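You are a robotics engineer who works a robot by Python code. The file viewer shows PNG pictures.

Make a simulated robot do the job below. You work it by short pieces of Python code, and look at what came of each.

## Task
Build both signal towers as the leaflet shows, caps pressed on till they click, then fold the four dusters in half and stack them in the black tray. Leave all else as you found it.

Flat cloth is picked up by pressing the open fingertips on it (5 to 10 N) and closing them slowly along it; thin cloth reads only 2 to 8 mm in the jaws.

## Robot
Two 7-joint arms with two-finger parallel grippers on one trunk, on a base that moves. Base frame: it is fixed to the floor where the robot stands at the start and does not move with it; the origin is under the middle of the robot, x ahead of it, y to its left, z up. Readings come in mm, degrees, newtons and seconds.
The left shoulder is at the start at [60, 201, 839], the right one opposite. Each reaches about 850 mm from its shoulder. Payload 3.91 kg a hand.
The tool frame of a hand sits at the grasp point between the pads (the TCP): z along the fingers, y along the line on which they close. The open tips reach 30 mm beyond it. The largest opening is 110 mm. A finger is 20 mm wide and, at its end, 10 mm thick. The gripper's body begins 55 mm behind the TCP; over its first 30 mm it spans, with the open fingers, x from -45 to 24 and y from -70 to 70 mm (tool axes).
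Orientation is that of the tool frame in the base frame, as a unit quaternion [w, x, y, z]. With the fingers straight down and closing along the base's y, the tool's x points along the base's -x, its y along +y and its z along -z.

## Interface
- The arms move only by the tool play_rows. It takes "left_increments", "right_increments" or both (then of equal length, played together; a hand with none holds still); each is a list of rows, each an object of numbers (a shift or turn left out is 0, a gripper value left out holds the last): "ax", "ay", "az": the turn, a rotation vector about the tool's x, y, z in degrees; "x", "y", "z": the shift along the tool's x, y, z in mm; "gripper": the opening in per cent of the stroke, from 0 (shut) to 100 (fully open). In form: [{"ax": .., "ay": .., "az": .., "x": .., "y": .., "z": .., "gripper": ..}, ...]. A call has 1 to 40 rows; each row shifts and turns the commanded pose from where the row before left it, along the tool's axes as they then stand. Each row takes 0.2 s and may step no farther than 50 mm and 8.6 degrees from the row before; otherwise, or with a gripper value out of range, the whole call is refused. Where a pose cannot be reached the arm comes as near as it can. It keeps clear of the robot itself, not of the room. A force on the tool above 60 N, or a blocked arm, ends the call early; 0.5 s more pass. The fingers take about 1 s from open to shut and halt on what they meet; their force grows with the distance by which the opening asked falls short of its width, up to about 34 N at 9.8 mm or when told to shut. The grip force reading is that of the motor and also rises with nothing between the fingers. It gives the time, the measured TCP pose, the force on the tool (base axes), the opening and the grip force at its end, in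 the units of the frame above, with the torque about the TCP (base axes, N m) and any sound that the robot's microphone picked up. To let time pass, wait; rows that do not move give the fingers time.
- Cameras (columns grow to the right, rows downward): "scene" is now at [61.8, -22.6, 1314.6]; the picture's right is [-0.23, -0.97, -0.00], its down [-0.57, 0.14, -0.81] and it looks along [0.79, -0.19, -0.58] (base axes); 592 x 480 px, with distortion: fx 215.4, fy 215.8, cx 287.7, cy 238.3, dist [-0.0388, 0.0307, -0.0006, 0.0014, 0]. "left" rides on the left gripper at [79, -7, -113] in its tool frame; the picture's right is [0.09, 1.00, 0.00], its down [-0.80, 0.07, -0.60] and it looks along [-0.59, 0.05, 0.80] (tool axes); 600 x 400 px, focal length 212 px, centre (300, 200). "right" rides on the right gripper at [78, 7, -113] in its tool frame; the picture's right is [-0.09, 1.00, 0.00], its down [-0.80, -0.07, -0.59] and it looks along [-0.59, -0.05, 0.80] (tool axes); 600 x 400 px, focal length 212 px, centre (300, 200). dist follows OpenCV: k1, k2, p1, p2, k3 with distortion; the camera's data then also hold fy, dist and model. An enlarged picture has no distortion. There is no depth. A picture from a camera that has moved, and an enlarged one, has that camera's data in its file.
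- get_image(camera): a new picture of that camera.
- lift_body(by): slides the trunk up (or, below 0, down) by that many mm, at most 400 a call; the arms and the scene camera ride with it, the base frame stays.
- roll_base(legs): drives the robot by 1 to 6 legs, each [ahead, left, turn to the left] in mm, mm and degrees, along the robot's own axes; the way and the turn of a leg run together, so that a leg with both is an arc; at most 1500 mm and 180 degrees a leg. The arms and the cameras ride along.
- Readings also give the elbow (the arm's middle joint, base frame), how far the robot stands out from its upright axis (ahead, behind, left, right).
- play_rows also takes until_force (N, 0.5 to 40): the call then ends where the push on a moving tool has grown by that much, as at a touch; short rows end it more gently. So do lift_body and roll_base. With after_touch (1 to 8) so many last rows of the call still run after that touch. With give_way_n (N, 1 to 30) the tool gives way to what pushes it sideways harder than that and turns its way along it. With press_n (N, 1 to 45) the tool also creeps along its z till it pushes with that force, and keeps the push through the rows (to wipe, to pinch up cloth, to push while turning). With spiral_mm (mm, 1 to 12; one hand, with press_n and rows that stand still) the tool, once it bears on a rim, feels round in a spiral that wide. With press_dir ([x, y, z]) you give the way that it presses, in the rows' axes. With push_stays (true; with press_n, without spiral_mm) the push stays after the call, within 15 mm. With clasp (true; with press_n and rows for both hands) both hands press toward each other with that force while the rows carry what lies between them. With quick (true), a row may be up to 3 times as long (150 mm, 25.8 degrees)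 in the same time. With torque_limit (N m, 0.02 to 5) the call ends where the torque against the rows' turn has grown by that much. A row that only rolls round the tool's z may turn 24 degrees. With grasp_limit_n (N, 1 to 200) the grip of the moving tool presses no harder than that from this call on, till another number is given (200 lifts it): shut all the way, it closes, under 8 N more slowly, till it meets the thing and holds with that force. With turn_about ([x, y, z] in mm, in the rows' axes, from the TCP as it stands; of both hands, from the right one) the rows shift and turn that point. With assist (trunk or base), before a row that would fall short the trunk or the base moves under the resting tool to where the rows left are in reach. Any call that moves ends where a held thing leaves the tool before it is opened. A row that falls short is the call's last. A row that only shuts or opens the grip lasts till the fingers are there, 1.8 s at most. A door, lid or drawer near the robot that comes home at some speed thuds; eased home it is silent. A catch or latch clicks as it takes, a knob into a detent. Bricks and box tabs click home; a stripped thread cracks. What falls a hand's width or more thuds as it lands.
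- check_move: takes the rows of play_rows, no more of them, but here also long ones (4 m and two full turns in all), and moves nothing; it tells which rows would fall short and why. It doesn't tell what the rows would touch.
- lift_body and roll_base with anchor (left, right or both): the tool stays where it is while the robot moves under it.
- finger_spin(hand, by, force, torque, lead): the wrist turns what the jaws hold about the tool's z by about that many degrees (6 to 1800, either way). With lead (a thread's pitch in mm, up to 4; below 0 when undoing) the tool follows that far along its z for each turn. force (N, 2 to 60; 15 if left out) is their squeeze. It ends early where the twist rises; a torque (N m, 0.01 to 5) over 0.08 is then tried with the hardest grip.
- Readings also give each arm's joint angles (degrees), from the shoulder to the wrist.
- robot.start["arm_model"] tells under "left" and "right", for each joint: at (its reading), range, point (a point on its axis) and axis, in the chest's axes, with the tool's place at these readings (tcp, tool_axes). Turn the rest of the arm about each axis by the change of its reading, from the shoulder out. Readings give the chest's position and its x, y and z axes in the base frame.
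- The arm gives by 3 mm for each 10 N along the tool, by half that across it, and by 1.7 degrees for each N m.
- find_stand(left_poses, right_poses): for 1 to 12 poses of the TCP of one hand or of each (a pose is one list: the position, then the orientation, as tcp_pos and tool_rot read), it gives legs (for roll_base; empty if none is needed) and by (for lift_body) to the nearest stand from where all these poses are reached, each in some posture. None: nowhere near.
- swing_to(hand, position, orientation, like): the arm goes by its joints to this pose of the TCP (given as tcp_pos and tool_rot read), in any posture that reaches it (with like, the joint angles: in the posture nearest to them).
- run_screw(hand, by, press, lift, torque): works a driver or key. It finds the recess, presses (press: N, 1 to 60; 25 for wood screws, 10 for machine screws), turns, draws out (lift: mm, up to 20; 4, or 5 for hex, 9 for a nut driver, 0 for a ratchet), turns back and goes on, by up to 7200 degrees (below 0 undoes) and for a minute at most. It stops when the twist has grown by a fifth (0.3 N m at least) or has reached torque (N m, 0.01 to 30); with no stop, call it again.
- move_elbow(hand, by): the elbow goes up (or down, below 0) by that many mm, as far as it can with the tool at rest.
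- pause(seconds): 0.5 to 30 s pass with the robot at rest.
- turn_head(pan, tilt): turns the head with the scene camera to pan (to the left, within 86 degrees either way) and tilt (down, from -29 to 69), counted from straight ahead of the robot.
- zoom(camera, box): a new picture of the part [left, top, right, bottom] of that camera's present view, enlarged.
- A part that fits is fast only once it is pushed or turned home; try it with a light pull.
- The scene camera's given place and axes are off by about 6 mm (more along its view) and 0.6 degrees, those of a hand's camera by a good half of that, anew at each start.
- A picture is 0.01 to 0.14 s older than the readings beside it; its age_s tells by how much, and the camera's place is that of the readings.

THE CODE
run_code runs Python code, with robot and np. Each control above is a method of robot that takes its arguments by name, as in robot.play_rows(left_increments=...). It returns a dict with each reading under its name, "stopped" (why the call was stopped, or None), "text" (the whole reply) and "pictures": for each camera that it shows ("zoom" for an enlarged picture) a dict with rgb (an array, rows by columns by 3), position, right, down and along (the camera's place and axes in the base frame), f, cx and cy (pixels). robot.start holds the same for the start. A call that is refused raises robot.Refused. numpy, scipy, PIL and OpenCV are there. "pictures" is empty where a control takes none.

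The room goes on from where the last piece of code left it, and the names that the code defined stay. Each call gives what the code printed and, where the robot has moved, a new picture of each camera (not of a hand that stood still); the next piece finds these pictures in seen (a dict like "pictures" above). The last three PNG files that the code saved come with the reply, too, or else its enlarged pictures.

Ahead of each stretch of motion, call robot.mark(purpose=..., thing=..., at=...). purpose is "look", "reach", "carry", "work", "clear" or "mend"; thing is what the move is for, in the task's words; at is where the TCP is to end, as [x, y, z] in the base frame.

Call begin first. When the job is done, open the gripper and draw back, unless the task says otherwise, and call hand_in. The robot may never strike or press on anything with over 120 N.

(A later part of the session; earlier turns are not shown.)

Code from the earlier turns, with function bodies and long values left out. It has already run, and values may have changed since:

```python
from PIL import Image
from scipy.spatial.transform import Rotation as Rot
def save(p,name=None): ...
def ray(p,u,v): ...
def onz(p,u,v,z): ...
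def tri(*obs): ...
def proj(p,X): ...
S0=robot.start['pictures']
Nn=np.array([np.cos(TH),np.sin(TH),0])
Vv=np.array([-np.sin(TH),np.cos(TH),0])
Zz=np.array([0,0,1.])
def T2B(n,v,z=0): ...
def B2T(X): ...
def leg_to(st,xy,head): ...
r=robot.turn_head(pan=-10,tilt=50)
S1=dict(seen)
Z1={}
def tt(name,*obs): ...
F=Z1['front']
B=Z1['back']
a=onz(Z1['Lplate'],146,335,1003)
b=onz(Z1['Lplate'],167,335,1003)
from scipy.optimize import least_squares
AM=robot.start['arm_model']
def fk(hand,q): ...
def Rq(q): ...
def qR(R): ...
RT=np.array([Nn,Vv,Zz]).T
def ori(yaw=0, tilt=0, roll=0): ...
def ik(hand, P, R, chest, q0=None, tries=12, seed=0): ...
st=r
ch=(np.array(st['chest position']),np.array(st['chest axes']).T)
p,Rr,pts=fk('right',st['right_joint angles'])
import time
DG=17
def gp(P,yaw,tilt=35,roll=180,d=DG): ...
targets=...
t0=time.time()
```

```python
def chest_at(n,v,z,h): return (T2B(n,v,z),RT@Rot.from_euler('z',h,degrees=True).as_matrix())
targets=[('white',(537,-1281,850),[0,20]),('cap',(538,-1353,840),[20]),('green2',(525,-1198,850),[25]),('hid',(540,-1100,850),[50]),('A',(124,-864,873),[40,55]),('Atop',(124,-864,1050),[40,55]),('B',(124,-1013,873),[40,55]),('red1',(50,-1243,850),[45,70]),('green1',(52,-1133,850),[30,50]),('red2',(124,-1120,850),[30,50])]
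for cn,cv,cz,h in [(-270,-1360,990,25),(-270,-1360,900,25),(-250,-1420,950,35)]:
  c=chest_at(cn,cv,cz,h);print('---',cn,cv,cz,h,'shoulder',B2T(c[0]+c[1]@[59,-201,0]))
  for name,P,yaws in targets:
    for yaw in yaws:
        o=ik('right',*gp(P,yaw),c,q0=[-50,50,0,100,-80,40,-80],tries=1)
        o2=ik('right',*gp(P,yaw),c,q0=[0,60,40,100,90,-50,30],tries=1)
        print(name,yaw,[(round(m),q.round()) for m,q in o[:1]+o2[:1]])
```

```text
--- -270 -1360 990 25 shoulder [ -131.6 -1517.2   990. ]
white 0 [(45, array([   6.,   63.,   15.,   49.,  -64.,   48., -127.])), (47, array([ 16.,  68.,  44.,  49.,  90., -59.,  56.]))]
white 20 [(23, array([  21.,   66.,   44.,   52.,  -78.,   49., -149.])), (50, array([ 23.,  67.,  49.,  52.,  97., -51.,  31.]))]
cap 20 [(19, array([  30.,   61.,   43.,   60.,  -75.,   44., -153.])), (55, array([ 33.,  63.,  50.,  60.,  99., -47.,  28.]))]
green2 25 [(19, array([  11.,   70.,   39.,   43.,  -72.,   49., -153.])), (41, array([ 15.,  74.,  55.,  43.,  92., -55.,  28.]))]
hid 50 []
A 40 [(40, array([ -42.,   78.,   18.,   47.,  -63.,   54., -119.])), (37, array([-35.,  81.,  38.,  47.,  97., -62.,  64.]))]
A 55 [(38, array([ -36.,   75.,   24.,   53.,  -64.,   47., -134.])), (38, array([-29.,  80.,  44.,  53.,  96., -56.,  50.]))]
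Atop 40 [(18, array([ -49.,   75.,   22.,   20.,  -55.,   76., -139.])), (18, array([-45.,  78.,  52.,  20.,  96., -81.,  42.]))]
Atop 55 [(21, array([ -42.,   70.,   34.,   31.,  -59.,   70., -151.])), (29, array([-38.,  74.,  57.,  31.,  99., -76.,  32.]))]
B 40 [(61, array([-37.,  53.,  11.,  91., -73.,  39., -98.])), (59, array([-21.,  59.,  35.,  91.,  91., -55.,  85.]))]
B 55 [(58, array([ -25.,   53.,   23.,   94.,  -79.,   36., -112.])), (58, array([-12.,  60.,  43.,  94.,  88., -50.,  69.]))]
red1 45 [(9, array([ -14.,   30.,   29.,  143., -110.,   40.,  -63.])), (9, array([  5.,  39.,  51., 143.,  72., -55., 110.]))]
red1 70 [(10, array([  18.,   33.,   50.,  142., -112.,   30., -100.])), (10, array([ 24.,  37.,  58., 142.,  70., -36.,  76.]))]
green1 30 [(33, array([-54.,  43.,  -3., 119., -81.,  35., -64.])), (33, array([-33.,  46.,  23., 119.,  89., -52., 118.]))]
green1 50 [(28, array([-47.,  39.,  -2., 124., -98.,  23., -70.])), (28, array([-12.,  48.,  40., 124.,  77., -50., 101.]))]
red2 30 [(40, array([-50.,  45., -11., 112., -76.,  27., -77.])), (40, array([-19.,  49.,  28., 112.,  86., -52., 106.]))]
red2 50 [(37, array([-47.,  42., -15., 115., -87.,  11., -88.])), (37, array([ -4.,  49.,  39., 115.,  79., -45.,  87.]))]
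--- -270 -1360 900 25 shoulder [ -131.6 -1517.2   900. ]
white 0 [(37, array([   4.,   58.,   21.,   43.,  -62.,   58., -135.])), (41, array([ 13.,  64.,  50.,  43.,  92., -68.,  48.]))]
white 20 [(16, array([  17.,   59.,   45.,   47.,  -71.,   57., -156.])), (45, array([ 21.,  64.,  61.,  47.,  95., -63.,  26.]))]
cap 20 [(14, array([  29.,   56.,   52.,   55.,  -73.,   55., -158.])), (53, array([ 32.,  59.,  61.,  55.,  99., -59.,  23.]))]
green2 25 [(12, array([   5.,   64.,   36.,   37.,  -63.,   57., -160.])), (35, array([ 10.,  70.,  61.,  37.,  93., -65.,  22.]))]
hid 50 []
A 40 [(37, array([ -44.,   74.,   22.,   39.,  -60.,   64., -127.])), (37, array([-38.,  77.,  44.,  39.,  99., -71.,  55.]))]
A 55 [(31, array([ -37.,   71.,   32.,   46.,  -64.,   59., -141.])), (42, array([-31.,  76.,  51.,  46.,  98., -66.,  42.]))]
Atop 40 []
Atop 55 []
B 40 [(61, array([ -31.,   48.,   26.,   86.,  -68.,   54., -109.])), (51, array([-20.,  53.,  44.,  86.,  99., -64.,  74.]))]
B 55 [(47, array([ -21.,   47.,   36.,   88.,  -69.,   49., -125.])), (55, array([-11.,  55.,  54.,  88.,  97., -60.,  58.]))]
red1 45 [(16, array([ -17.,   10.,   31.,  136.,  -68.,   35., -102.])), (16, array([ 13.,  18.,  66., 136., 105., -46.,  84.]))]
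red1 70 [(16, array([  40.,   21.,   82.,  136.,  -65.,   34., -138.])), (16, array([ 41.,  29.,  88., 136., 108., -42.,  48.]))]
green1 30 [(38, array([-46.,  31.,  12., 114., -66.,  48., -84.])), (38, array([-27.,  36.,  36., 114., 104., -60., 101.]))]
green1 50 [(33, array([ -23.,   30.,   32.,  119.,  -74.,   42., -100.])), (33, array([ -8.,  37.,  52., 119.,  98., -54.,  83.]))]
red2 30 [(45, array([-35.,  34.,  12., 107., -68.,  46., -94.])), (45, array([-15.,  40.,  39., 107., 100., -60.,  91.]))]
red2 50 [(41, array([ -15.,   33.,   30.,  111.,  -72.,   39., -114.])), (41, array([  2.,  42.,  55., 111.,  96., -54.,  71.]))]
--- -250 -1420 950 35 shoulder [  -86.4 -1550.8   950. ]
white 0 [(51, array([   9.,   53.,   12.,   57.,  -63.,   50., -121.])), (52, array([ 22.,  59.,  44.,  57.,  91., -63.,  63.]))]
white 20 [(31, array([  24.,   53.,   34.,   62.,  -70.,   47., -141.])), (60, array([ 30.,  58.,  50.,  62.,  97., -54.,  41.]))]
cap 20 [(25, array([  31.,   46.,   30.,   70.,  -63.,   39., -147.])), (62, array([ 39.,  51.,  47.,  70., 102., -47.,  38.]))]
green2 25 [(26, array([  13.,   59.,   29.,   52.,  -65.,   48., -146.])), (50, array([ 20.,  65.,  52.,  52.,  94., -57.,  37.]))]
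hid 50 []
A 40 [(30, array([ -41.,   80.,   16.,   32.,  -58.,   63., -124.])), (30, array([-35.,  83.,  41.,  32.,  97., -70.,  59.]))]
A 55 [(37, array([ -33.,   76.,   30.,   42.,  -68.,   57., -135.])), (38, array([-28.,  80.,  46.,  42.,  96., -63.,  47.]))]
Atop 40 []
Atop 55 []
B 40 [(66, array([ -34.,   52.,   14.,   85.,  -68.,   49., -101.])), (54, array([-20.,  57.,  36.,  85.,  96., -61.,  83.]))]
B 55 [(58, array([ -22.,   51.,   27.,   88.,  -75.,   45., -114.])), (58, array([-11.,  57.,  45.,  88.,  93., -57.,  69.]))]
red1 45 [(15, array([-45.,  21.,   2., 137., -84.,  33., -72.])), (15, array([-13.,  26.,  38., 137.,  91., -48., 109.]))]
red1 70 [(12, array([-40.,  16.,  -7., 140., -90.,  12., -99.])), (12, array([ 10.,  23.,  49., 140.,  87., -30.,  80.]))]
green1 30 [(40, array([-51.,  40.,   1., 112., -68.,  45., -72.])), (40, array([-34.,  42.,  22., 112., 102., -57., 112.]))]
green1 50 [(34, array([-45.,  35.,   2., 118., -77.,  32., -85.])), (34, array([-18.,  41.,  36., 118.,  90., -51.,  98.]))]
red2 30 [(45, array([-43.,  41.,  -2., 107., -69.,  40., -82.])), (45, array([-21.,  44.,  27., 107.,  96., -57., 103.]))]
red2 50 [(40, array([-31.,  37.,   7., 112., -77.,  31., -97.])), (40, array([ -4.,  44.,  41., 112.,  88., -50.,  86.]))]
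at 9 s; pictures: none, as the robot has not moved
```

```python
from scipy.spatial.transform import Slerp
ST=[r]
def st(): return ST[0]
def upd(r):
    if 'left_tcp_pos' in r: ST[0]=r
    return r
def pose(h): return np.array(st()[h+'_tcp_pos'],float),Rq(st()[h+'_tool_rot'])
def chest(): return np.array(st()['chest position']),np.array(st()['chest axes']).T
def show(r,hands=('right',)):
    print('t',r['t'],'stopped',r['stopped'])
    for h in hands:
        R=Rq(r[h+'_tool_rot']);z=RT.T@R[:,2]
        print(h,'T',B2T(r[h+'_tcp_pos']),'tilt %.1f yaw %.1f'%(np.degrees(np.arccos(np.clip(-z[2],-1,1))),np.degrees(np.arctan2(z[1],z[0]))),'F',RT.T@np.array(r[h+'_contact_force']),'M',np.round(RT.T@np.array(r[h+'_wrist_torque']),2).tolist(),'gap',r[h+'_finger_gap'],r[h+'_grasp_force'],'q',r[h+'_joint angles'],'elb',B2T(r[h+'_elbow']))
    for l in r['text'].split('\n'):
        if not l.startswith(('left_','right_','t:','trunk travel','robot x','stands out','chest ','head pan')): print('  >',l)
def dense(start,wps,blend=40):
    # wps: (P,R,grip or None[,blend]); returns dense samples with rounded corners
    P=[start[0]]+[np.array(w[0],float) for w in wps];Rs=[start[1]]+[w[1] for w in wps]
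    G=[start[2]]
    for w in wps: G.append(G[-1] if w[2] is None else w[2])
    L=[max(np.linalg.norm(P[i+1]-P[i]),np.degrees(Rot.from_matrix(Rs[i].T@Rs[i+1]).magnitude())*5.5,1e-3) for i in range(len(P)-1)]
    S=np.r_[0,np.cumsum(L)];sl=Slerp(S,Rot.from_matrix(np.array(Rs)));P=np.array(P)
    lin=lambda s:np.array([np.interp(s,S,P[:,k]) for k in range(3)])
    def at(s):
        s=min(max(s,0),S[-1]);p=lin(s)
        for i in range(1,len(S)-1):
            b=min(wps[i-1][3] if len(wps[i-1])>3 else blend,L[i-1]/2,L[i]/2)
            if b>0 and abs(s-S[i])<b:
                u=(s-S[i]+b)/(2*b);p=(1-u)**2*lin(S[i]-b)+2*u*(1-u)*P[i]+u*u*lin(S[i]+b)
        return p,sl(s).as_matrix(),float(np.interp(s,S,G))
    return at,S[-1]
def prof(Lt,step,n=None,ease=True):
    if n is None: n=max(1,int(np.ceil(Lt/step))+(2 if ease and Lt>step*0.8 else 0))
    w=np.ones(n)
    if ease and n>=3:
        w[0]=w[-1]=0.4
        if n>=6: w[1]=w[-2]=0.8
    return np.cumsum(w)/w.sum()*Lt
GR={'left':100.,'right':100.}
def torows(p0,R0,samples):
    rows=[]
    for p,R,g in samples:
        d=R0.T@(p-p0);a=np.degrees(Rot.from_matrix(R0.T@R).as_rotvec())
        row=dict(x=float(d[0]),y=float(d[1]),z=float(d[2]),ax=float(a[0]),ay=float(a[1]),az=float(a[2]))
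        if g is not None: row['gripper']=float(np.clip(g,0,100))
        rows.append(row);p0,R0=p,R
    return rows
def plan(h,wps,step=42,n=None,blend=40,ease=True,start=None):
    p0,R0=start or pose(h);at,Lt=dense((p0,R0,GR[h]),wps,blend)
    useg=any(w[2] is not None for w in wps)
    sm=[at(s) for s in prof(Lt,step,n,ease)]
    return torows(p0,R0,[(p,R,g if useg else None) for p,R,g in sm])
def play(left=None,right=None,**kw):
    a={}
    if left: a['left_increments']=left
    if right: a['right_increments']=right
    r=upd(robot.play_rows(**a,**kw))
    for h,rows in (('left',left),('right',right)):
        for row in rows or []:
            if 'gripper' in row: GR[h]=row['gripper']
    return r
def go(h,wps,step=42,n=None,blend=40,ease=True,**kw): return play(**{h:plan(h,wps,step,n,blend,ease)},**kw)
def chk(h,rows): print(robot.check_move(**{h+'_increments':rows})['text'])
def mark(p,t,at): robot.mark(purpose=p,thing=t,at=[float(round(x)) for x in at])
def drive(n,v,h,**kw):
    return upd(robot.roll_base(legs=[leg_to(st(),T2B(n,v),h+15)],**kw))
c=chest();Pl=c[0]+c[1]@[190,400,150]
rows=plan('left',[(Pl,ori(30,0,0),None)])
chk('left',rows)
mark('clear','left hand out of the way of the signal towers',Pl)
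r=play(left=rows);show(r,('left',));print(Pl,r['left_tcp_pos'],r['stands out'])
mark('reach','white module',T2B(160,-1460,1129))
r=drive(-270,-1340,22)
r=upd(robot.turn_head(pan=-2,tilt=45));show(r,('left','right'));print(B2T(r['chest position']),r['robot x, y, heading'],r['stands out'])
```

```text
every row is in reach
t 13.2 stopped None
left T [-206.6 -599.1 1138.9] tilt 0.2 yaw -37.5 F [-0.1  0.   0.1] M [-0.0, -0.01, 0.0] gap 110.0 0.0 q [-19.9, -30.6, -19.9, 97.9, -31.9, 109.0, 21.9] elb [-499.1 -641.7 1242. ]
  > left joints allow a turn about the tool's z of: [200.0, -230.0]
[ 303.8 -301.1 1138.8] [302.5, -300.2, 1138.9] [400.0, 290.0, 470.0, 380.0]
t 16.9 stopped None
left T [-244.7 -892.1 1138.9] tilt 0.2 yaw -26.4 F [-0.1  0.1  0.2] M [-0.02, 0.01, 0.0] gap 110.0 0.1 q [-19.9, -30.6, -20.0, 97.8, -31.9, 109.0, 21.9] elb [ -500.6 -1040.9  1242. ]
right T [  153.6 -1457.9  1129.2] tilt 0.0 yaw 0.0 F [ 0.1 -0.2  0. ] M [0.03, 0.02, 0.0] gap 110.0 0.1 q [-2.5, -2.7, 7.1, 90.6, -19.5, 95.3, 8.3] elb [ -115.7 -1614.1  1306. ]
[ -273.7 -1334.2   988.7] [425.9, -1028.7, 36.8] [400.0, 290.0, 470.0, 380.0]
at 17 s; pictures: scene, right, left
```

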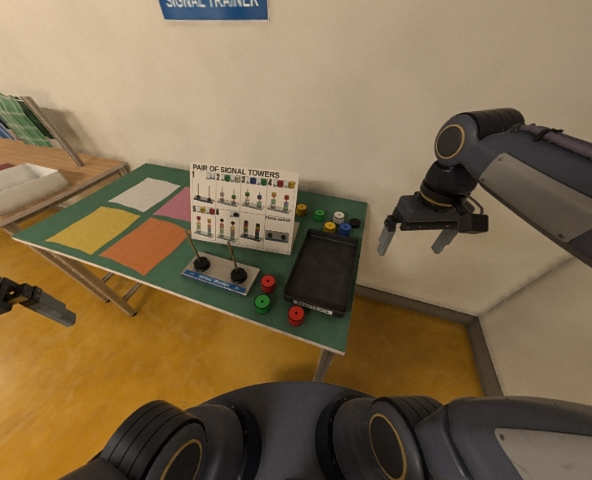

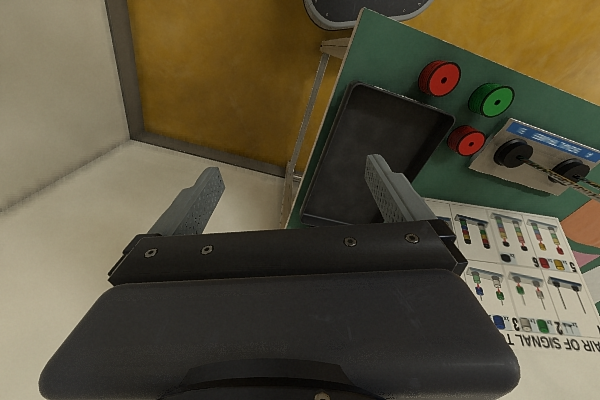

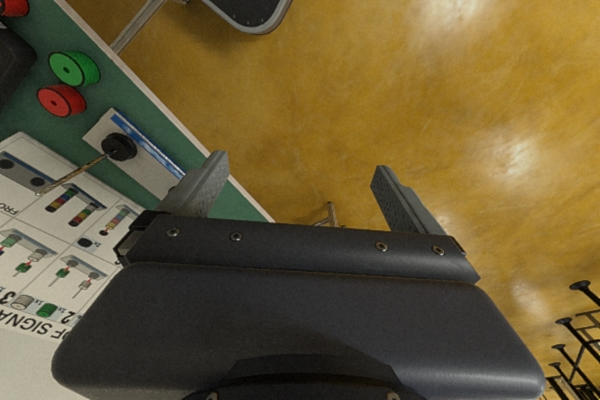

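```python
S2=dict(seen)
Z2={}
Z2['back']=robot.zoom(camera='scene',box=[280,180,378,259])['pictures']['zoom']
Z2['front']=robot.zoom(camera='scene',box=[170,215,360,369])['pictures']['zoom']
Z2['left']=robot.zoom(camera='scene',box=[0,120,220,298])['pictures']['zoom']
```

```text
at 17 s; pictures: 028_zoom.png, 029_zoom.png, 030_zoom.png
```

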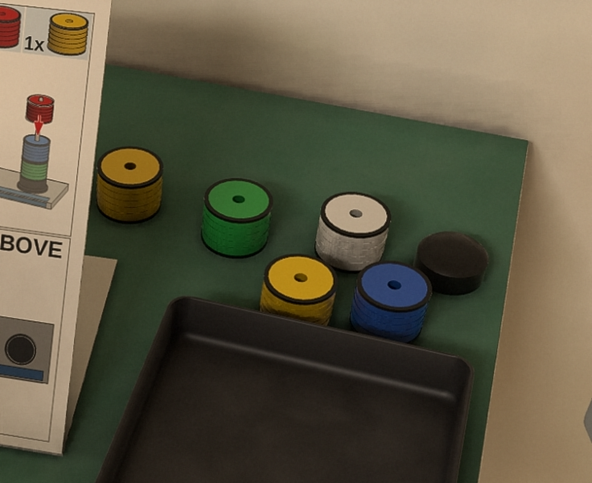

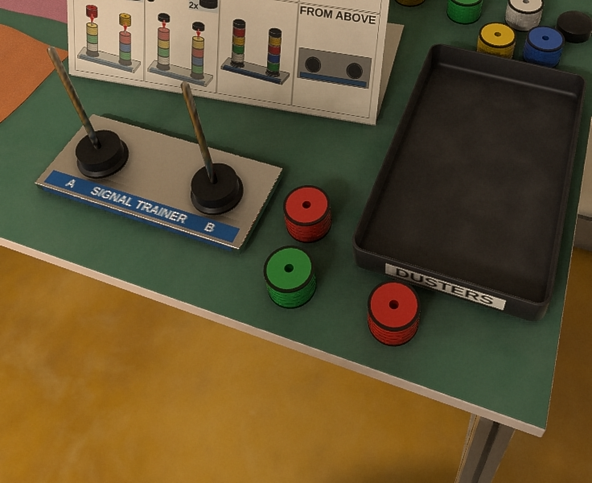

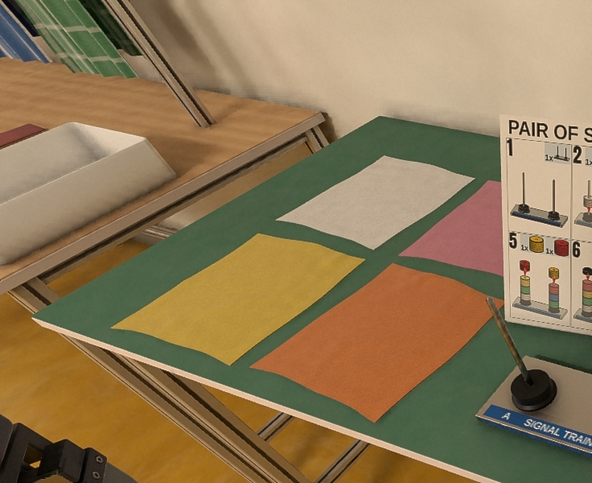

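```python
Z2['Rm']=robot.zoom(camera='right',box=[400,45,565,175])['pictures']['zoom']
Z2['Rr']=robot.zoom(camera='right',box=[465,110,600,210])['pictures']['zoom']
Z2['Lm']=robot.zoom(camera='left',box=[0,40,220,205])['pictures']['zoom']
for k in Z2: print(k,Z2[k]['rgb'].shape,Z2[k]['f'],Z2[k]['cx'],Z2[k]['cy'],Z2[k]['along'].round(3).tolist())
```

```text
back (483, 592, 3) 1294.3 46.3 354.5 [0.581, 0.4, -0.709]
front (483, 592, 3) 662.1 367.6 73.7 [0.581, 0.4, -0.709]
left (483, 592, 3) 577.9 765.6 320.0 [0.581, 0.4, -0.709]
Rm (400, 600, 3) 651.2 -261.5 476.9 [0.506, 0.312, -0.804]
Rr (400, 600, 3) 846.6 -600.0 360.0 [0.506, 0.312, -0.804]
Lm (400, 600, 3) 513.1 727.3 387.9 [0.184, 0.565, -0.804]
at 17 s; pictures: 031_zoom.png, 032_zoom.png, 033_zoom.png
```

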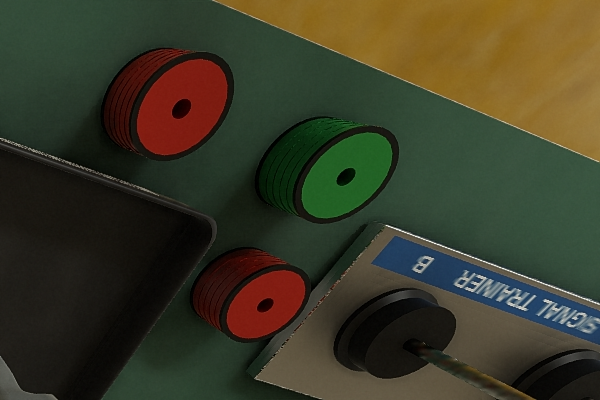

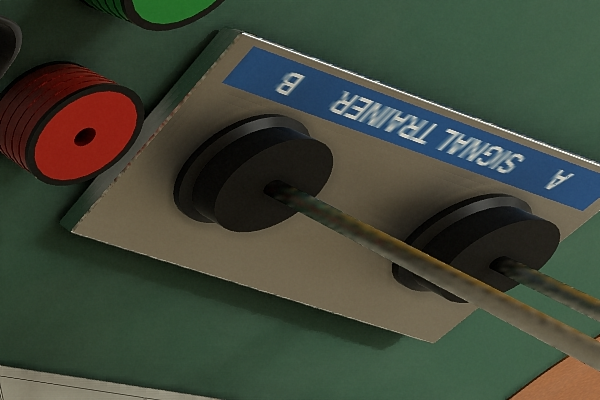

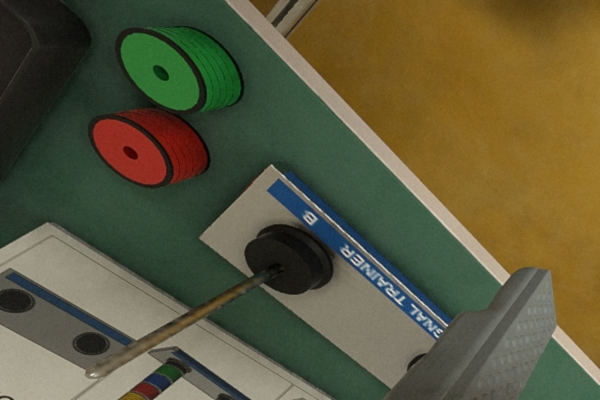

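```python
OBS=[]
def ob(cam,stand,p,**pts):
    for k,(u,v) in pts.items(): OBS.append((k,cam,stand,p,u,v))
ob('scene',1,Z1['front'],rodB=(211.5,152),rodA=(41.5,176),red1=(455,274),green1=(351,289),red2=(325,236),pFL=(36,341),pFR=(287,301),pBR=(273,225),pBL=(40,258),leafBR=(319,157))
ob('scene',1,Z1['back'],green2=(168,207),white=(290,183),yel1=(285,259),blue=(375,236),cBR=(374,74))
ob('left',1,Z1['Lplate'],rodB=(156.5,338),pFL=(556,114),pFR=(61,69),pBR=(58,270),lB=(139,103),lA=(477,133))
ob('left',1,Z1['Lmods'],red1=(161,128),green1=(398,155),red2=(433,311))
ob('left',1,Z1['Lleaf'],leafBR=(35,126))
ob('right',1,Z1['Rplate'],rodB=(252,310),rodA=(554,290),pFL=(417,56),pFR=(37,89),pBL=(342,188),lB=(92,102),lA=(351,79))
ob('right',1,Z1['Rmods'],red1=(274,146.5),green1=(498,129.5))
ob('scene',1,Z1['front'],lB=(247,298),lA=(76,326))
ob('scene',2,Z2['back'],green2=(238,199),white=(356,213),yel1=(301,277.5),blue=(394.5,285),cBR=(528,141),yel2=(130,166))
ob('scene',2,Z2['front'],rodB=(184.5,85),rodA=(50.5,50),red1=(393.5,305),green1=(289,268.5),red2=(306,205),pFL=(35,183),pFR=(240,249),pBR=(283,168),lB=(209,227),lA=(70,184),leafBR=(375,123),cFR=(546,430))
ob('right',2,Z2['Rm'],red1=(181.5,108.5),green1=(346,177),red2=(265,305),pFR=(385,225),pBR=(255,379),lB=(422,265))
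ob('right',2,Z2['Rr'],pFR=(241,32),pBR=(71,232),pBL=(432,342),lB=(290,84),lA=(560,180),red2=(85,137))
ob('left',2,Z2['Lm'],green1=(161,73),red2=(130,152.5),pFR=(272,165),pBR=(200,237),rodB=(92,373),lB=(311,218),leafBR=(52,223))
CAL={c:np.zeros(6) for c in ('scene','left','right')}
def corr(p,c,e=None,so=None):
    e=CAL[c] if e is None else e
    Rc=np.array([p['right'],p['down'],p['along']]).T
    R2=Rc@Rot.from_rotvec(np.radians(e[:3])).as_matrix();pos=p['position']+Rc@e[3:]
    if so is not None:
        Rz=Rot.from_euler('z',so[2],degrees=True).as_matrix();c0=T2B(-300,-1100)
        R2=Rz@R2;pos=Rz@(pos-c0)+c0+[so[0],so[1],0]
    q={k:v for k,v in p.items()};q.update(position=pos,right=R2[:,0],down=R2[:,1],along=R2[:,2]);return q
PT={}
def bundle(ref=2,verbose=True,sig=0.0012):
    names=sorted({o[0] for o in OBS if sum(a[0]==o[0] for a in OBS)>1});stands=sorted({o[2] for o in OBS}-{ref})
    O=[o for o in OBS if o[0] in names]
    X0=[tri(*[(o[3],o[4],o[5]) for o in O if o[0]==n])[0] for n in names]
    cams=['scene','left','right'];ns=len(stands)
    def f(x):
        E={c:x[6*i:6*i+6] for i,c in enumerate(cams)};SO={s:x[18+3*i:21+3*i] for i,s in enumerate(stands)};X=x[18+3*ns:].reshape(-1,3)
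        res=[];cache={}
        for n,c,s,p,u,v in O:
            if id(p) not in cache: cache[id(p)]=corr(p,c,E[c],SO.get(s))
            q=cache[id(p)];d=np.linalg.norm(X[names.index(n)]-q['position'])
            res+=list((proj(q,X[names.index(n)])-[u,v])/np.hypot(1.0,p['f']*0.4/d))
        for c in cams:
            k=1 if c=='scene' else .55
            res+=list(E[c][:3]/(.45*k))+list(E[c][3:]/(4.5*k))
        for s in stands: res+=list(SO[s]/[2,2,.15])
        return np.array(res)
    s=least_squares(f,np.r_[np.zeros(18+3*ns),np.ravel(X0)],loss='soft_l1',f_scale=2)
    for i,c in enumerate(cams): CAL[c]=s.x[6*i:6*i+6]
    for n,X in zip(names,s.x[18+3*ns:].reshape(-1,3)): PT[n]=X
    if verbose:
        print({c:CAL[c].round(2).tolist() for c in cams},s.x[18:18+3*ns].round(2).tolist())
        rr=s.fun[:2*len(O)].reshape(-1,2);print('rms',np.sqrt((rr**2).mean()),[(o[0],o[1],o[2],e.round(1).tolist()) for o,e in zip(O,rr) if np.abs(e).max()>2.5])
        for n in names: print(n,B2T(PT[n]))
bundle()
print(B2T(onz(corr(Z2['back'],'scene'),130,166,PT['green2'][2])))
```

```text
{'scene': [-0.43, -0.32, 0.58, 3.03, -3.21, -1.01], 'left': [-0.04, -0.04, -0.54, -1.99, 0.84, 0.77], 'right': [0.09, 0.07, -0.02, 2.52, -2.23, -0.17]} [0.93, 0.35, 0.09]
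rms 0.47755872760219026 []
blue [  475.  -1320.6   851.6]
cBR [  727.7 -1397.1   814.3]
green1 [   55.8 -1133.5   853.4]
green2 [  530.6 -1197.8   852.8]
lA [  80.1 -848.6  832.9]
lB [   81.7 -1026.6   832.1]
leafBR [  283.7 -1144.9   821.1]
pBL [ 177.2 -807.7  831. ]
pBR [  178.5 -1067.6   830.8]
pFL [  67.3 -810.8  833.2]
pFR [   69.5 -1067.6   830.1]
red1 [   54.2 -1242.8   853.2]
red2 [  129.3 -1121.2   853.6]
rodA [ 121.2 -864.4 1008.5]
rodB [  123.  -1013.3  1007.7]
white [  543.4 -1282.4   851.6]
yel1 [  461.9 -1258.7   851.9]
[  543.4 -1111.3   852.8]
at 17 s; pictures: none, as the robot has not moved
```

```python
ZT=818.
def mm(g): return g/110*100
P,R=gp((543,-1282,839+130),25)
o=ik('right',P,R,chest(),q0=[23,67,49,52,97,-51,31],tries=1);print(o)
o2=ik('right',P,R,chest(),q0=[21,66,44,52,-78,49,-149],tries=1);print(o2)
q0=np.array(st()['right_joint angles']);c=chest()
for u in np.linspace(0,1,9):
    p,Rr,pts=fk('right',q0+(o[0][1]-q0)*u)
    print(B2T(c[0]+c[1]@p),'cam',B2T(c[0]+c[1]@(p+Rr@[79,7,-113])),'wrist',B2T(c[0]+c[1]@pts[5]),'elb',B2T(c[0]+c[1]@pts[3]))
sc2=corr(S2['scene'],'scene');sc0=corr(S0['scene'],'scene');sc1=corr(S1['scene'],'scene')
tt('leafTR',(sc2,298.5,172.5),(sc0,366,141))
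tt('leafTL',(sc2,190,163),(sc0,296,156))
print('foot',B2T(onz(corr(Z2['back'],'scene'),117,259,820)))
tt('trayBL',(corr(Z2['back'],'scene'),176,298),(corr(Z1['back'],'scene'),186,317))
tt('trayBR',(corr(Z2['back'],'scene'),469,361),(corr(Z1['back'],'scene'),498,280))
tt('cap',(corr(Z2['back'],'scene'),452,254),(corr(Z1['back'],'scene'),393,191))
tt('trayFL',(corr(Z2['Rm'],'right'),213,222),(corr(Z1['Rmods'],'right'),388,219),(corr(Z2['front'],'scene'),357,247))
```

```text
[(34.69424708497381, array([ 16.9,  66.1,  67.1,  36.7,  96.1, -67.3,  10.9]))]
[(2.493838143431276, array([  15.9,   64.2,   60. ,   36.7,  -77.1,   65.1, -169.5]))]
[  151.9 -1457.8  1130. ] cam [   75.9 -1480.4  1243. ] wrist [  151.8 -1457.6  1335. ] elb [ -117.1 -1612.9  1306.3]
[  209.7 -1328.8  1149.9] cam [  122.  -1398.5  1230.7] wrist [  183.  -1413.8  1334.6] elb [  -70.5 -1593.1  1305.2]
[  255.6 -1219.5  1201.8] cam [  160.6 -1312.7  1238.6] wrist [  213.7 -1375.7  1327.9] elb [  -24.1 -1575.   1295.6]
[  308.7 -1156.3  1268.4] cam [  201.1 -1242.9  1267.5] wrist [  244.9 -1345.3  1315.9] elb [   20.7 -1558.8  1277.7]
[  382.  -1148.2  1315.9] cam [  256.5 -1204.4  1303.8] wrist [  277.7 -1323.9  1298.8] elb [   62.7 -1544.9  1252. ]
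[  468.4 -1182.9  1309.6] cam [  332.3 -1202.   1322.8] wrist [  313.  -1312.2  1275.8] elb [  100.4 -1533.4  1219.1]
[  540.5 -1233.6  1235.1] cam [  419.2 -1227.2  1300.6] wrist [  350.8 -1310.7  1245. ] elb [  132.9 -1524.3  1180. ]
[  566.7 -1272.6  1111.3] cam [  494.9 -1263.   1228.8] wrist [  389.9 -1318.8  1204.2] elb [  159.1 -1517.2  1135.7]
[  534.2 -1286.1   983. ] cam [  537.  -1292.5  1120.9] wrist [  427.6 -1335.8  1150.9] elb [  178.2 -1512.   1087.3]
leafTR [1047.8 -647.8 1086.8] T [  423.3 -1127.8  1086.8] [1.5, 1.5]
leafTL [ 898.3 -259.1 1082.1] T [ 379.5 -713.6 1082.1] [0.6, 0.6]
foot [  474.7 -1123.2   820. ]
trayBL [1044.9 -707.6  860.6] T [  405.  -1184.8   860.6] [0.1, 0.1]
trayBR [1092.6 -893.2  862.7] T [  403.1 -1376.4   862.7] [2.1, 2.1]
cap [1215.6 -837.3  839.2] T [  536.3 -1354.2   839.2] [0.6, 0.6]
trayFL [ 748.8 -790.4  856. ] T [   97.6 -1188.2   856. ] [0.9, 1.8, 1.3]
at 17 s; pictures: none, as the robot has not moved
```

```python
P,R=gp((543,-1282,839+115),25)
o=ik('right',P,R,chest(),q0=[23,67,49,52,97,-51,31],tries=1)
mark('reach','white module',P)
r=upd(robot.swing_to(hand='right',position=P.tolist(),orientation=qR(R),like=o[0][1].tolist()));show(r);print(B2T(P))
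```

```text
t 21.8 stopped None
right T [  534.4 -1285.3   968. ] tilt 35.0 yaw 25.0 F [0.2 0.5 0.5] M [-0.06, 0.07, -0.01] gap 110.0 0.1 q [18.1, 65.8, 64.7, 39.6, 97.6, -65.1, 12.4] elb [  178.9 -1519.1  1086. ]
[  534.2 -1286.1   967.9]
at 22 s; pictures: scene, right
```

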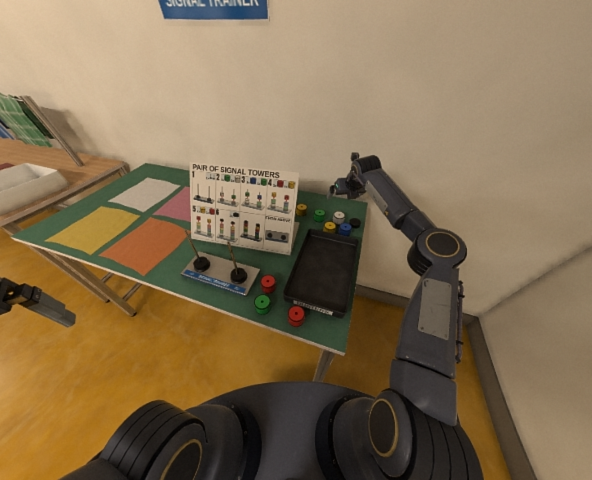

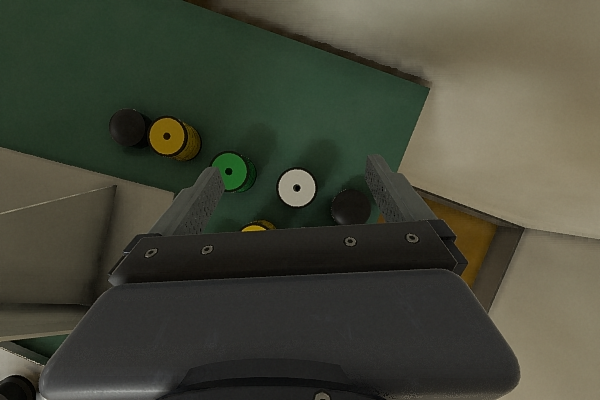

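```python
S3=dict(seen);Z3={}
Z3['a']=robot.zoom(camera='right',box=[245,145,380,235])['pictures']['zoom']
Z3['b']=robot.zoom(camera='right',box=[95,95,260,205])['pictures']['zoom']
Z3['s']=robot.zoom(camera='scene',box=[290,135,420,240])['pictures']['zoom']
```

```text
at 22 s; pictures: 036_zoom.png, 037_zoom.png, 038_zoom.png
```

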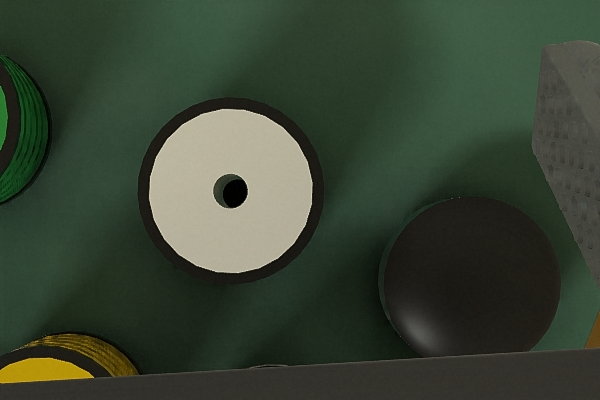

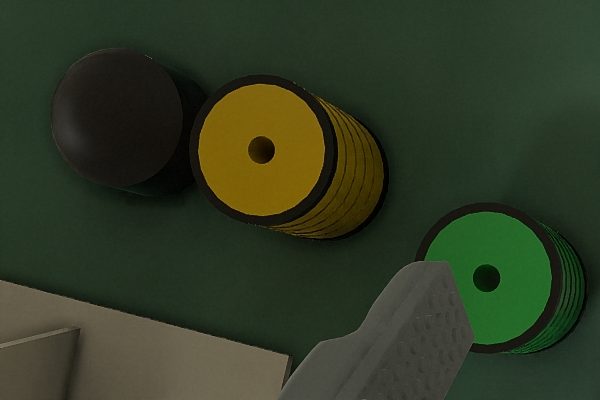

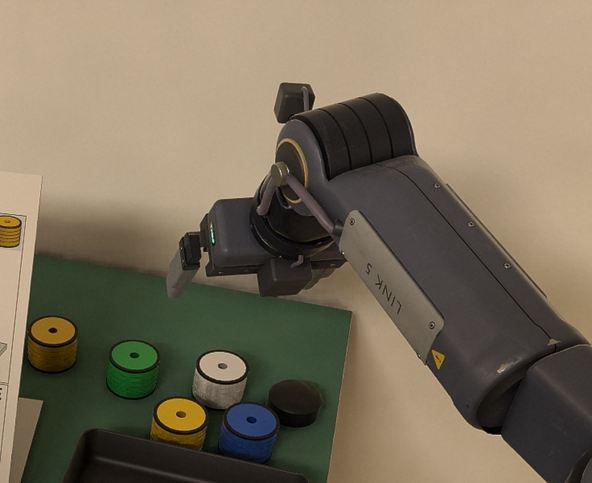

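```python
ob('right',2,Z3['a'],white=(230.5,191))
ob('right',2,Z3['b'],yel2=(261.5,149.5),green2=(486.5,278))
ob('right',2,S3['right'],cBR=(430.5,87.5))
bundle()
a=corr(Z3['a'],'right');b=corr(Z3['b'],'right')
zt=PT['white'][2]
print('dia',np.linalg.norm(onz(a,137.5,191,zt)-onz(a,324,191,zt)),'face',np.linalg.norm(onz(a,149,191,zt)-onz(a,313,191,zt)),'hole',np.linalg.norm(onz(a,213,191,zt)-onz(a,248,191,zt)))
print('cap1',B2T(onz(a,472,281,838)),np.linalg.norm(onz(a,384,281,836)-onz(a,561,281,836)),'cap2',B2T(onz(b,116,118,838)))
print('foot',B2T(onz(b,291,355,820)),B2T(onz(b,0,281,820)),'strut',B2T(onz(b,79,328,822)))
print(proj(corr(Z3['s'],'scene'),Z3['a']['position']))
```

```text
{'scene': [-0.38, -0.43, 0.49, 1.62, -3.36, -0.82], 'left': [-0.1, 0.02, -0.64, 0.38, 1.81, 0.85], 'right': [0.06, 0.15, -0.11, 4.53, -1.27, 0.32]} [-0.65, 0.27, 0.07]
rms 0.4756976426140944 []
blue [  475.3 -1317.1   852. ]
cBR [  728.9 -1393.1   814.6]
green1 [   55.7 -1130.9   853.3]
green2 [  530.6 -1194.2   853.4]
lA [  79.5 -845.7  832.9]
lB [   81.5 -1023.7   832. ]
leafBR [  284.  -1141.8   821.2]
pBL [ 176.6 -804.6  831.1]
pBR [  178.4 -1064.6   830.8]
pFL [  66.6 -807.8  833.2]
pFR [   69.3 -1064.9   830. ]
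red1 [   54.3 -1240.3   853.2]
red2 [  129.2 -1118.4   853.6]
rodA [ 120.4 -861.5 1008.8]
rodB [  122.6 -1010.5  1007.9]
white [  541.6 -1278.3   853.6]
yel1 [  462.2 -1255.2   852.4]
yel2 [  543.5 -1107.3   853.3]
dia 50.114242750341674 face 44.06701825507846 hole 9.404860413968585
cap1 [  542.5 -1350.1   838. ] 49.836557379871834 cap2 [  535.6 -1041.7   838. ]
foot [  475.  -1120.2   820. ] [  460.1 -1002.    820. ] strut [  455.  -1039.8   822. ]
[290.5 117.6]
at 22 s; pictures: none, as the robot has not moved
```

```python
from PIL import ImageDraw
def draw(p,pts,name,col=(255,0,0),rad=3,img=None):
    im=img or Image.fromarray(p['rgb']);d=ImageDraw.Draw(im)
    for X in pts:
        u,v=proj(p,X);d.ellipse([u-rad,v-rad,u+rad,v+rad],outline=col)
    if name: im.save(name)
    return im
p0,R0=pose('right')
for nm,box,sg in (('fl',[170,150,260,210],-1),('fr',[335,140,425,200],1)):
    z=robot.zoom(camera='right',box=box)['pictures']['zoom'];Z3[nm]=z
    pts=[p0+R0@[x,sg*y,zz] for x in (-10,10) for y in (55,65) for zz in (30,0)]
    im=draw(z,pts,None,(255,0,0));draw(corr(z,'right'),pts,nm+'.png',(0,255,255),img=im)
```

```text
at 22 s; pictures: fl.png, fr.png
```

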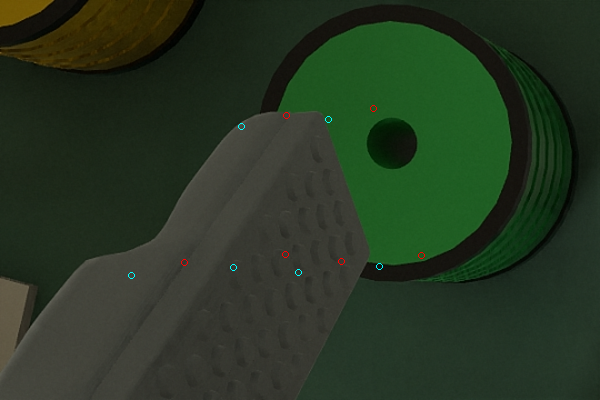

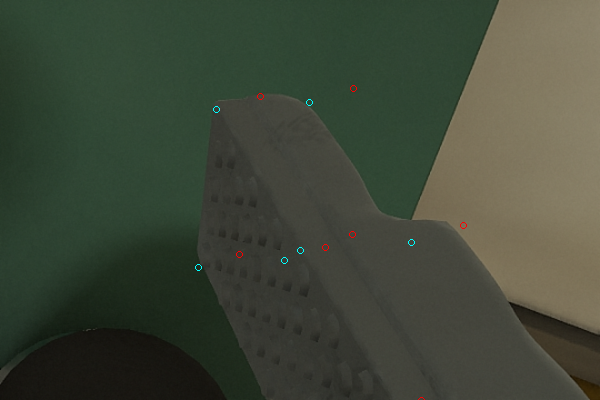

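```python
P,R=gp((541.6,-1278.3,839.5),25)
mark('reach','white module',P)
rows=plan('right',[(P+[0,0,55],R,mm(64)),(P,R,None)],step=30)
r=play(right=rows);show(r);print(B2T(P))
```

```text
t 23.5 stopped None
right T [  532.2 -1282.8   853.2] tilt 34.8 yaw 24.8 F [0.2 0.1 0.6] M [-0.05, 0.08, 0.0] gap 63.4 0.0 q [24.2, 73.6, 62.0, 48.1, 90.9, -54.6, 19.4] elb [  188.6 -1537.2  1034. ]
  > right joints allow a turn about the tool's z of: [150.0, -190.0]
[  532.8 -1282.4   853.4]
at 23 s; pictures: scene, right
```

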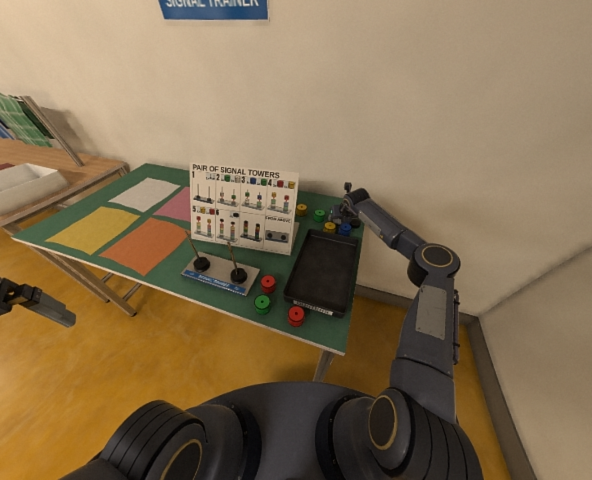

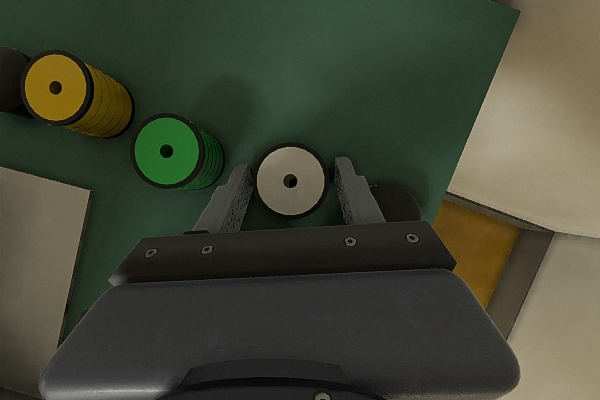

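```python
from scipy import ndimage as ndi
def edge_pts(p,cu,cv,r0,r1,sign=-1,n=90,chan=None):
    # strongest radial bright->dark (sign -1) or dark->bright (+1) step between radii r0..r1
    im=p['rgb'].astype(float);g=im.max(2) if chan is None else im[...,chan];g=ndi.gaussian_filter(g,0.8);out=[]
    rr=np.arange(r0,r1,0.25)
    for a in np.linspace(0,2*np.pi,n,endpoint=False):
        v=ndi.map_coordinates(g,[cv+rr*np.sin(a),cu+rr*np.cos(a)],order=1,mode='nearest');d=sign*np.gradient(v);k=int(np.argmax(d))
        if 2<k<len(rr)-3:
            w=np.clip(d[max(k-6,0):k+7],0,None);rk=(rr[max(k-6,0):k+7]*w).sum()/w.sum()
            out.append((cu+rk*np.cos(a),cv+rk*np.sin(a),d[k]))
    return np.array(out)
def fit_face(p,X0,D=44.0,tol=0.17,sign=-1,fixz=False,dbg=None):
    # p corrected picture; X0 guess of the face centre; returns centre with known diameter D, level face
    X0=np.array(X0,float)
    for it in range(3):
        pts=[];im=ndi.gaussian_filter(p['rgb'].astype(float).max(2),0.8);rr=np.linspace(1-tol,1+tol,81)*D/2
        for a in np.linspace(0,2*np.pi,72,endpoint=False):
            e=np.array([np.cos(a),np.sin(a),0]);u0=proj(p,X0+e*rr[0]);u1=proj(p,X0+e*rr[-1]);uv=np.linspace(u0,u1,81)
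            if uv.min()<0 or uv[:,0].max()>im.shape[1]-1 or uv[:,1].max()>im.shape[0]-1: continue
            v=ndi.map_coordinates(im,[uv[:,1],uv[:,0]],order=1);d=sign*np.gradient(v);k=int(np.argmax(d))
            if 3<k<77:
                w=np.clip(d[k-3:k+4],0,None);pts.append((uv[k-3:k+4]*w[:,None]).sum(0)/w.sum())
        def f(x):
            z=X0[2] if fixz else x[2]
            return np.array([np.linalg.norm(onz(p,u,v,z)[:2]-x[:2])-D/2 for u,v in pts])
        s=least_squares(f,X0,loss='cauchy',f_scale=0.2);X0=np.r_[s.x[:2],X0[2] if fixz else s.x[2]];tol=max(0.08,tol*.7)
    if dbg: draw(p,[X0]+[X0+D/2*np.array([np.cos(a),np.sin(a),0]) for a in np.linspace(0,6.28,24)],dbg,rad=1)
    return X0,float(np.median(np.abs(s.fun))),len(pts)
def zoom_at(cam,X,half):
    # enlarged picture round the base-frame point X; half = half height in mm
    p=corr(robot.get_image(camera=cam)['pictures'][cam],cam);u,v=proj(p,X);d=(np.array(X)-p['position'])@p['along']
    H,W=p['rgb'].shape[:2];h=max(half*p['f']/d,H/12);w=h*W/H
    u=np.clip(u,w,W-w);v=np.clip(v,h,H-h)
    z=robot.zoom(camera=cam,box=[int(round(u-w)),int(round(v-h)),int(round(u+w)),int(round(v+h))])['pictures']['zoom']
    return z
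def face(X,cam='right',**kw):
    z=zoom_at(cam,X,32);return fit_face(corr(z,cam),X,**kw)+(z,)
X,e,n,z=face(PT['white']);print('white',B2T(X),e,n)
ob('right',2,z,white=tuple(proj(corr(z,'right'),X)))
for nm in ('green2','yel2'):
    X,e,n,z=face(PT[nm]);print(nm,B2T(X),e,n);ob('right',2,z,**{nm:tuple(proj(corr(z,'right'),X))})
mark('reach','white module',pose('right')[0])
r=play(right=[dict(gripper=0)],grasp_limit_n=28);show(r)
X,e,n,z=face(PT['white'],dbg='f.png');p0,R0=pose('right');print(B2T(X),e,n,'in tool',(R0.T@(X-p0)).round(2).tolist())
```

```text
white [  541.5 -1277.8   853.8] 0.045783816264339805 72
green2 [  530.5 -1193.2   853.1] 0.047025049403325525 72
yel2 [  543.4 -1105.3   852.6] 0.07823645936687207 72
t 24.5 stopped None
right T [  531.9 -1283.4   853. ] tilt 35.0 yaw 25.2 F [ 0.3 -0.1  0.7] M [-0.03, 0.1, 0.03] gap 48.1 26.3 q [24.5, 73.4, 62.0, 48.6, 90.8, -54.3, 20.0] elb [  189.3 -1538.4  1034. ]
  > right joints allow a turn about the tool's z of: [150.0, -190.0]
[  541.3 -1278.1   854.1] 0.04124198469908791 72 in tool [9.43, -0.79, 5.3]
at 25 s; pictures: scene, right, f.png
```

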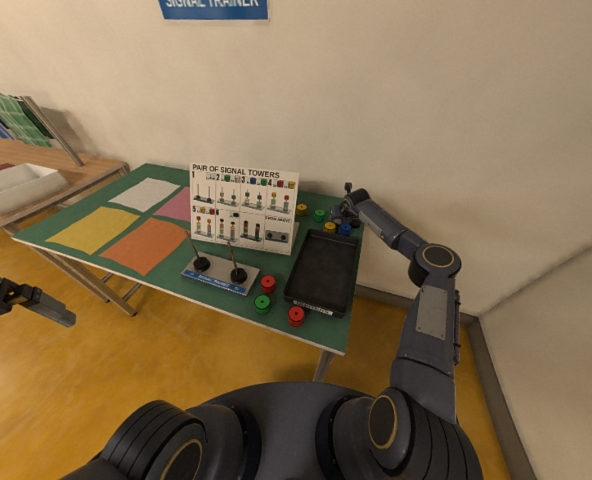

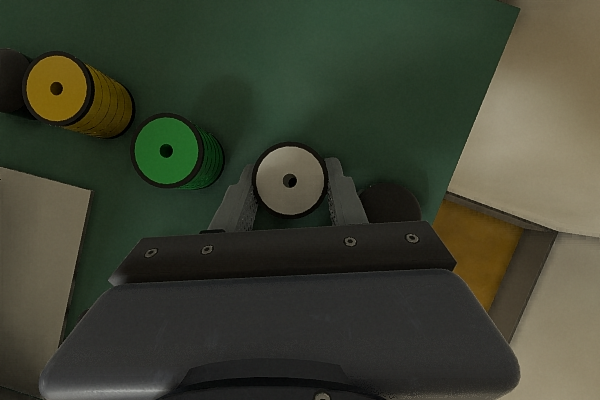

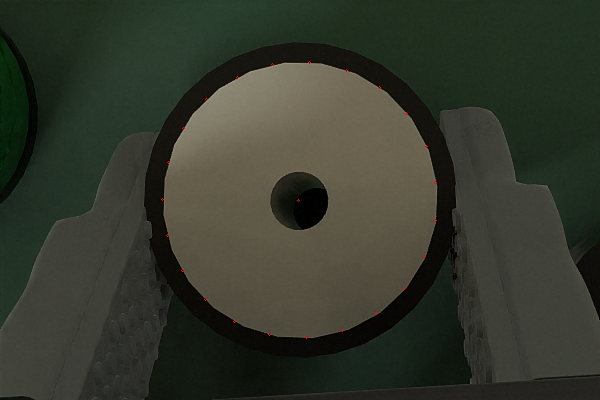

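```python
def held_pose(Xface,yaw,h,tilt=35):
    R=ori(yaw,tilt,180);return np.array(Xface)-R@h,R
HF=R0.T@(X-p0)
def apv(yaw): return Nn*np.cos(np.radians(yaw))+Vv*np.sin(np.radians(yaw))
YA=40
Pa,Ra=held_pose(np.r_[PT['rodA'][:2],1008+35+18]-apv(YA)*48,YA,HF)
p0,R0=pose('right')
wps=[(p0+[0,0,85],R0,None,40),(T2B(300,-1290,1030),ori(30,35,180),None,90),(T2B(130,-1080,1070),ori(38,35,180),None,80),(Pa,Ra,None)]
rows=plan('right',wps);print(len(rows));chk('right',rows)
Pb,Rb=held_pose(np.r_[PT['rodA'][:2],1008+35+8],YA,HF)
chk('right',plan('right',wps+[(Pb,Rb,None),(Pb-[0,0,165],Rb,None)],step=48))
```

```text
21
every row is in reach
every row is in reach
at 25 s; pictures: scene
```

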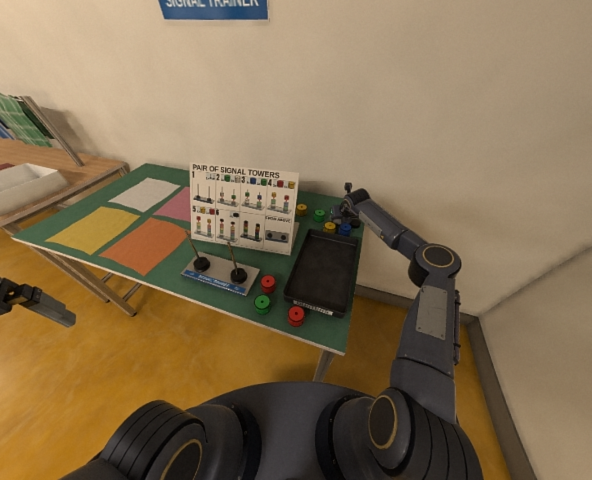

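```python
mark('carry','white module to rod A',Pa)
r=play(right=rows);show(r);print(B2T(Pa))
p0,R0=pose('right')
X,e,n,z=face(p0+R0@HF);print(B2T(X),e,n,'in tool',(R0.T@(X-p0)).round(2).tolist())
zA=zoom_at('right',PT['rodA'],40)
draw(corr(zA,'right'),[PT['rodA'],np.r_[PT['rodA'][:2],851]],'f.png')
```

```text
t 29.8 stopped None
right T [  75.8 -899.7 1059.8] tilt 34.8 yaw 40.0 F [ 0.5  0.4 -0.5] M [-0.05, 0.08, 0.0] gap 48.0 26.3 q [-37.3, 68.9, 58.0, 50.0, 93.0, -82.8, 58.7] elb [   38.4 -1278.5  1169. ]
  > right joints allow a turn about the tool's z of: [110.0, -230.0]
[  75.9 -899.9 1059.9]
[  83.6 -892.1 1060.7] 0.043542142412100304 72 in tool [9.39, -0.83, 5.42]
at 30 s; pictures: scene, right, f.png
```

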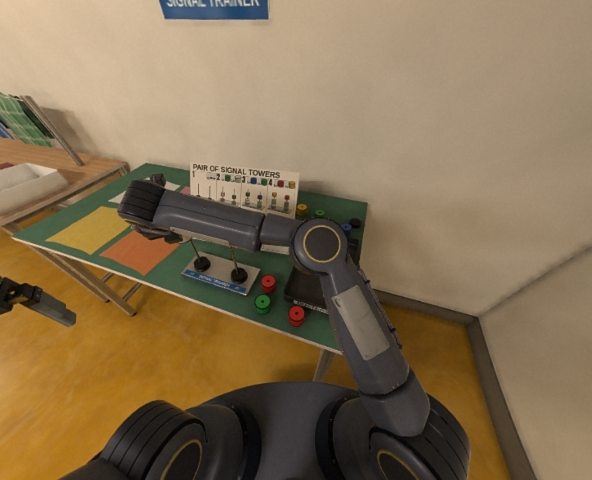

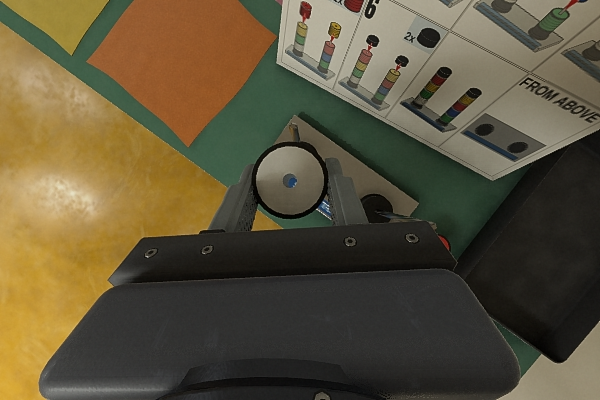

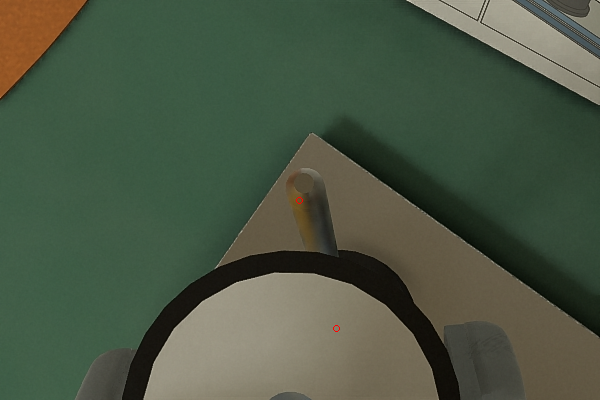

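```python
ob('right',2,zA,pBL=(311,133))
zs=zoom_at('scene',PT['rodA']+[0,0,-30],90)
zA2=zoom_at('right',PT['rodA']+apv(YA)*3,15)
for zt in (1006,1009,1012,1015): print(zt,B2T(onz(corr(zA,'right'),304,183,zt)))
print(B2T(onz(corr(zA,'right'),311,133,831)),B2T(PT['pBL']))
draw(corr(zs,'scene'),[PT['rodA']],'f.png');save(zA2,'g.png')
```

```text
1006 [ 124.3 -859.5 1006. ]
1009 [ 123.7 -860.2 1009. ]
1012 [ 123.1 -861.  1012. ]
1015 [ 122.4 -861.8 1015. ]
[ 177.8 -806.3  831. ] [ 176.6 -804.6  831.1]
at 30 s; pictures: f.png, g.png
```

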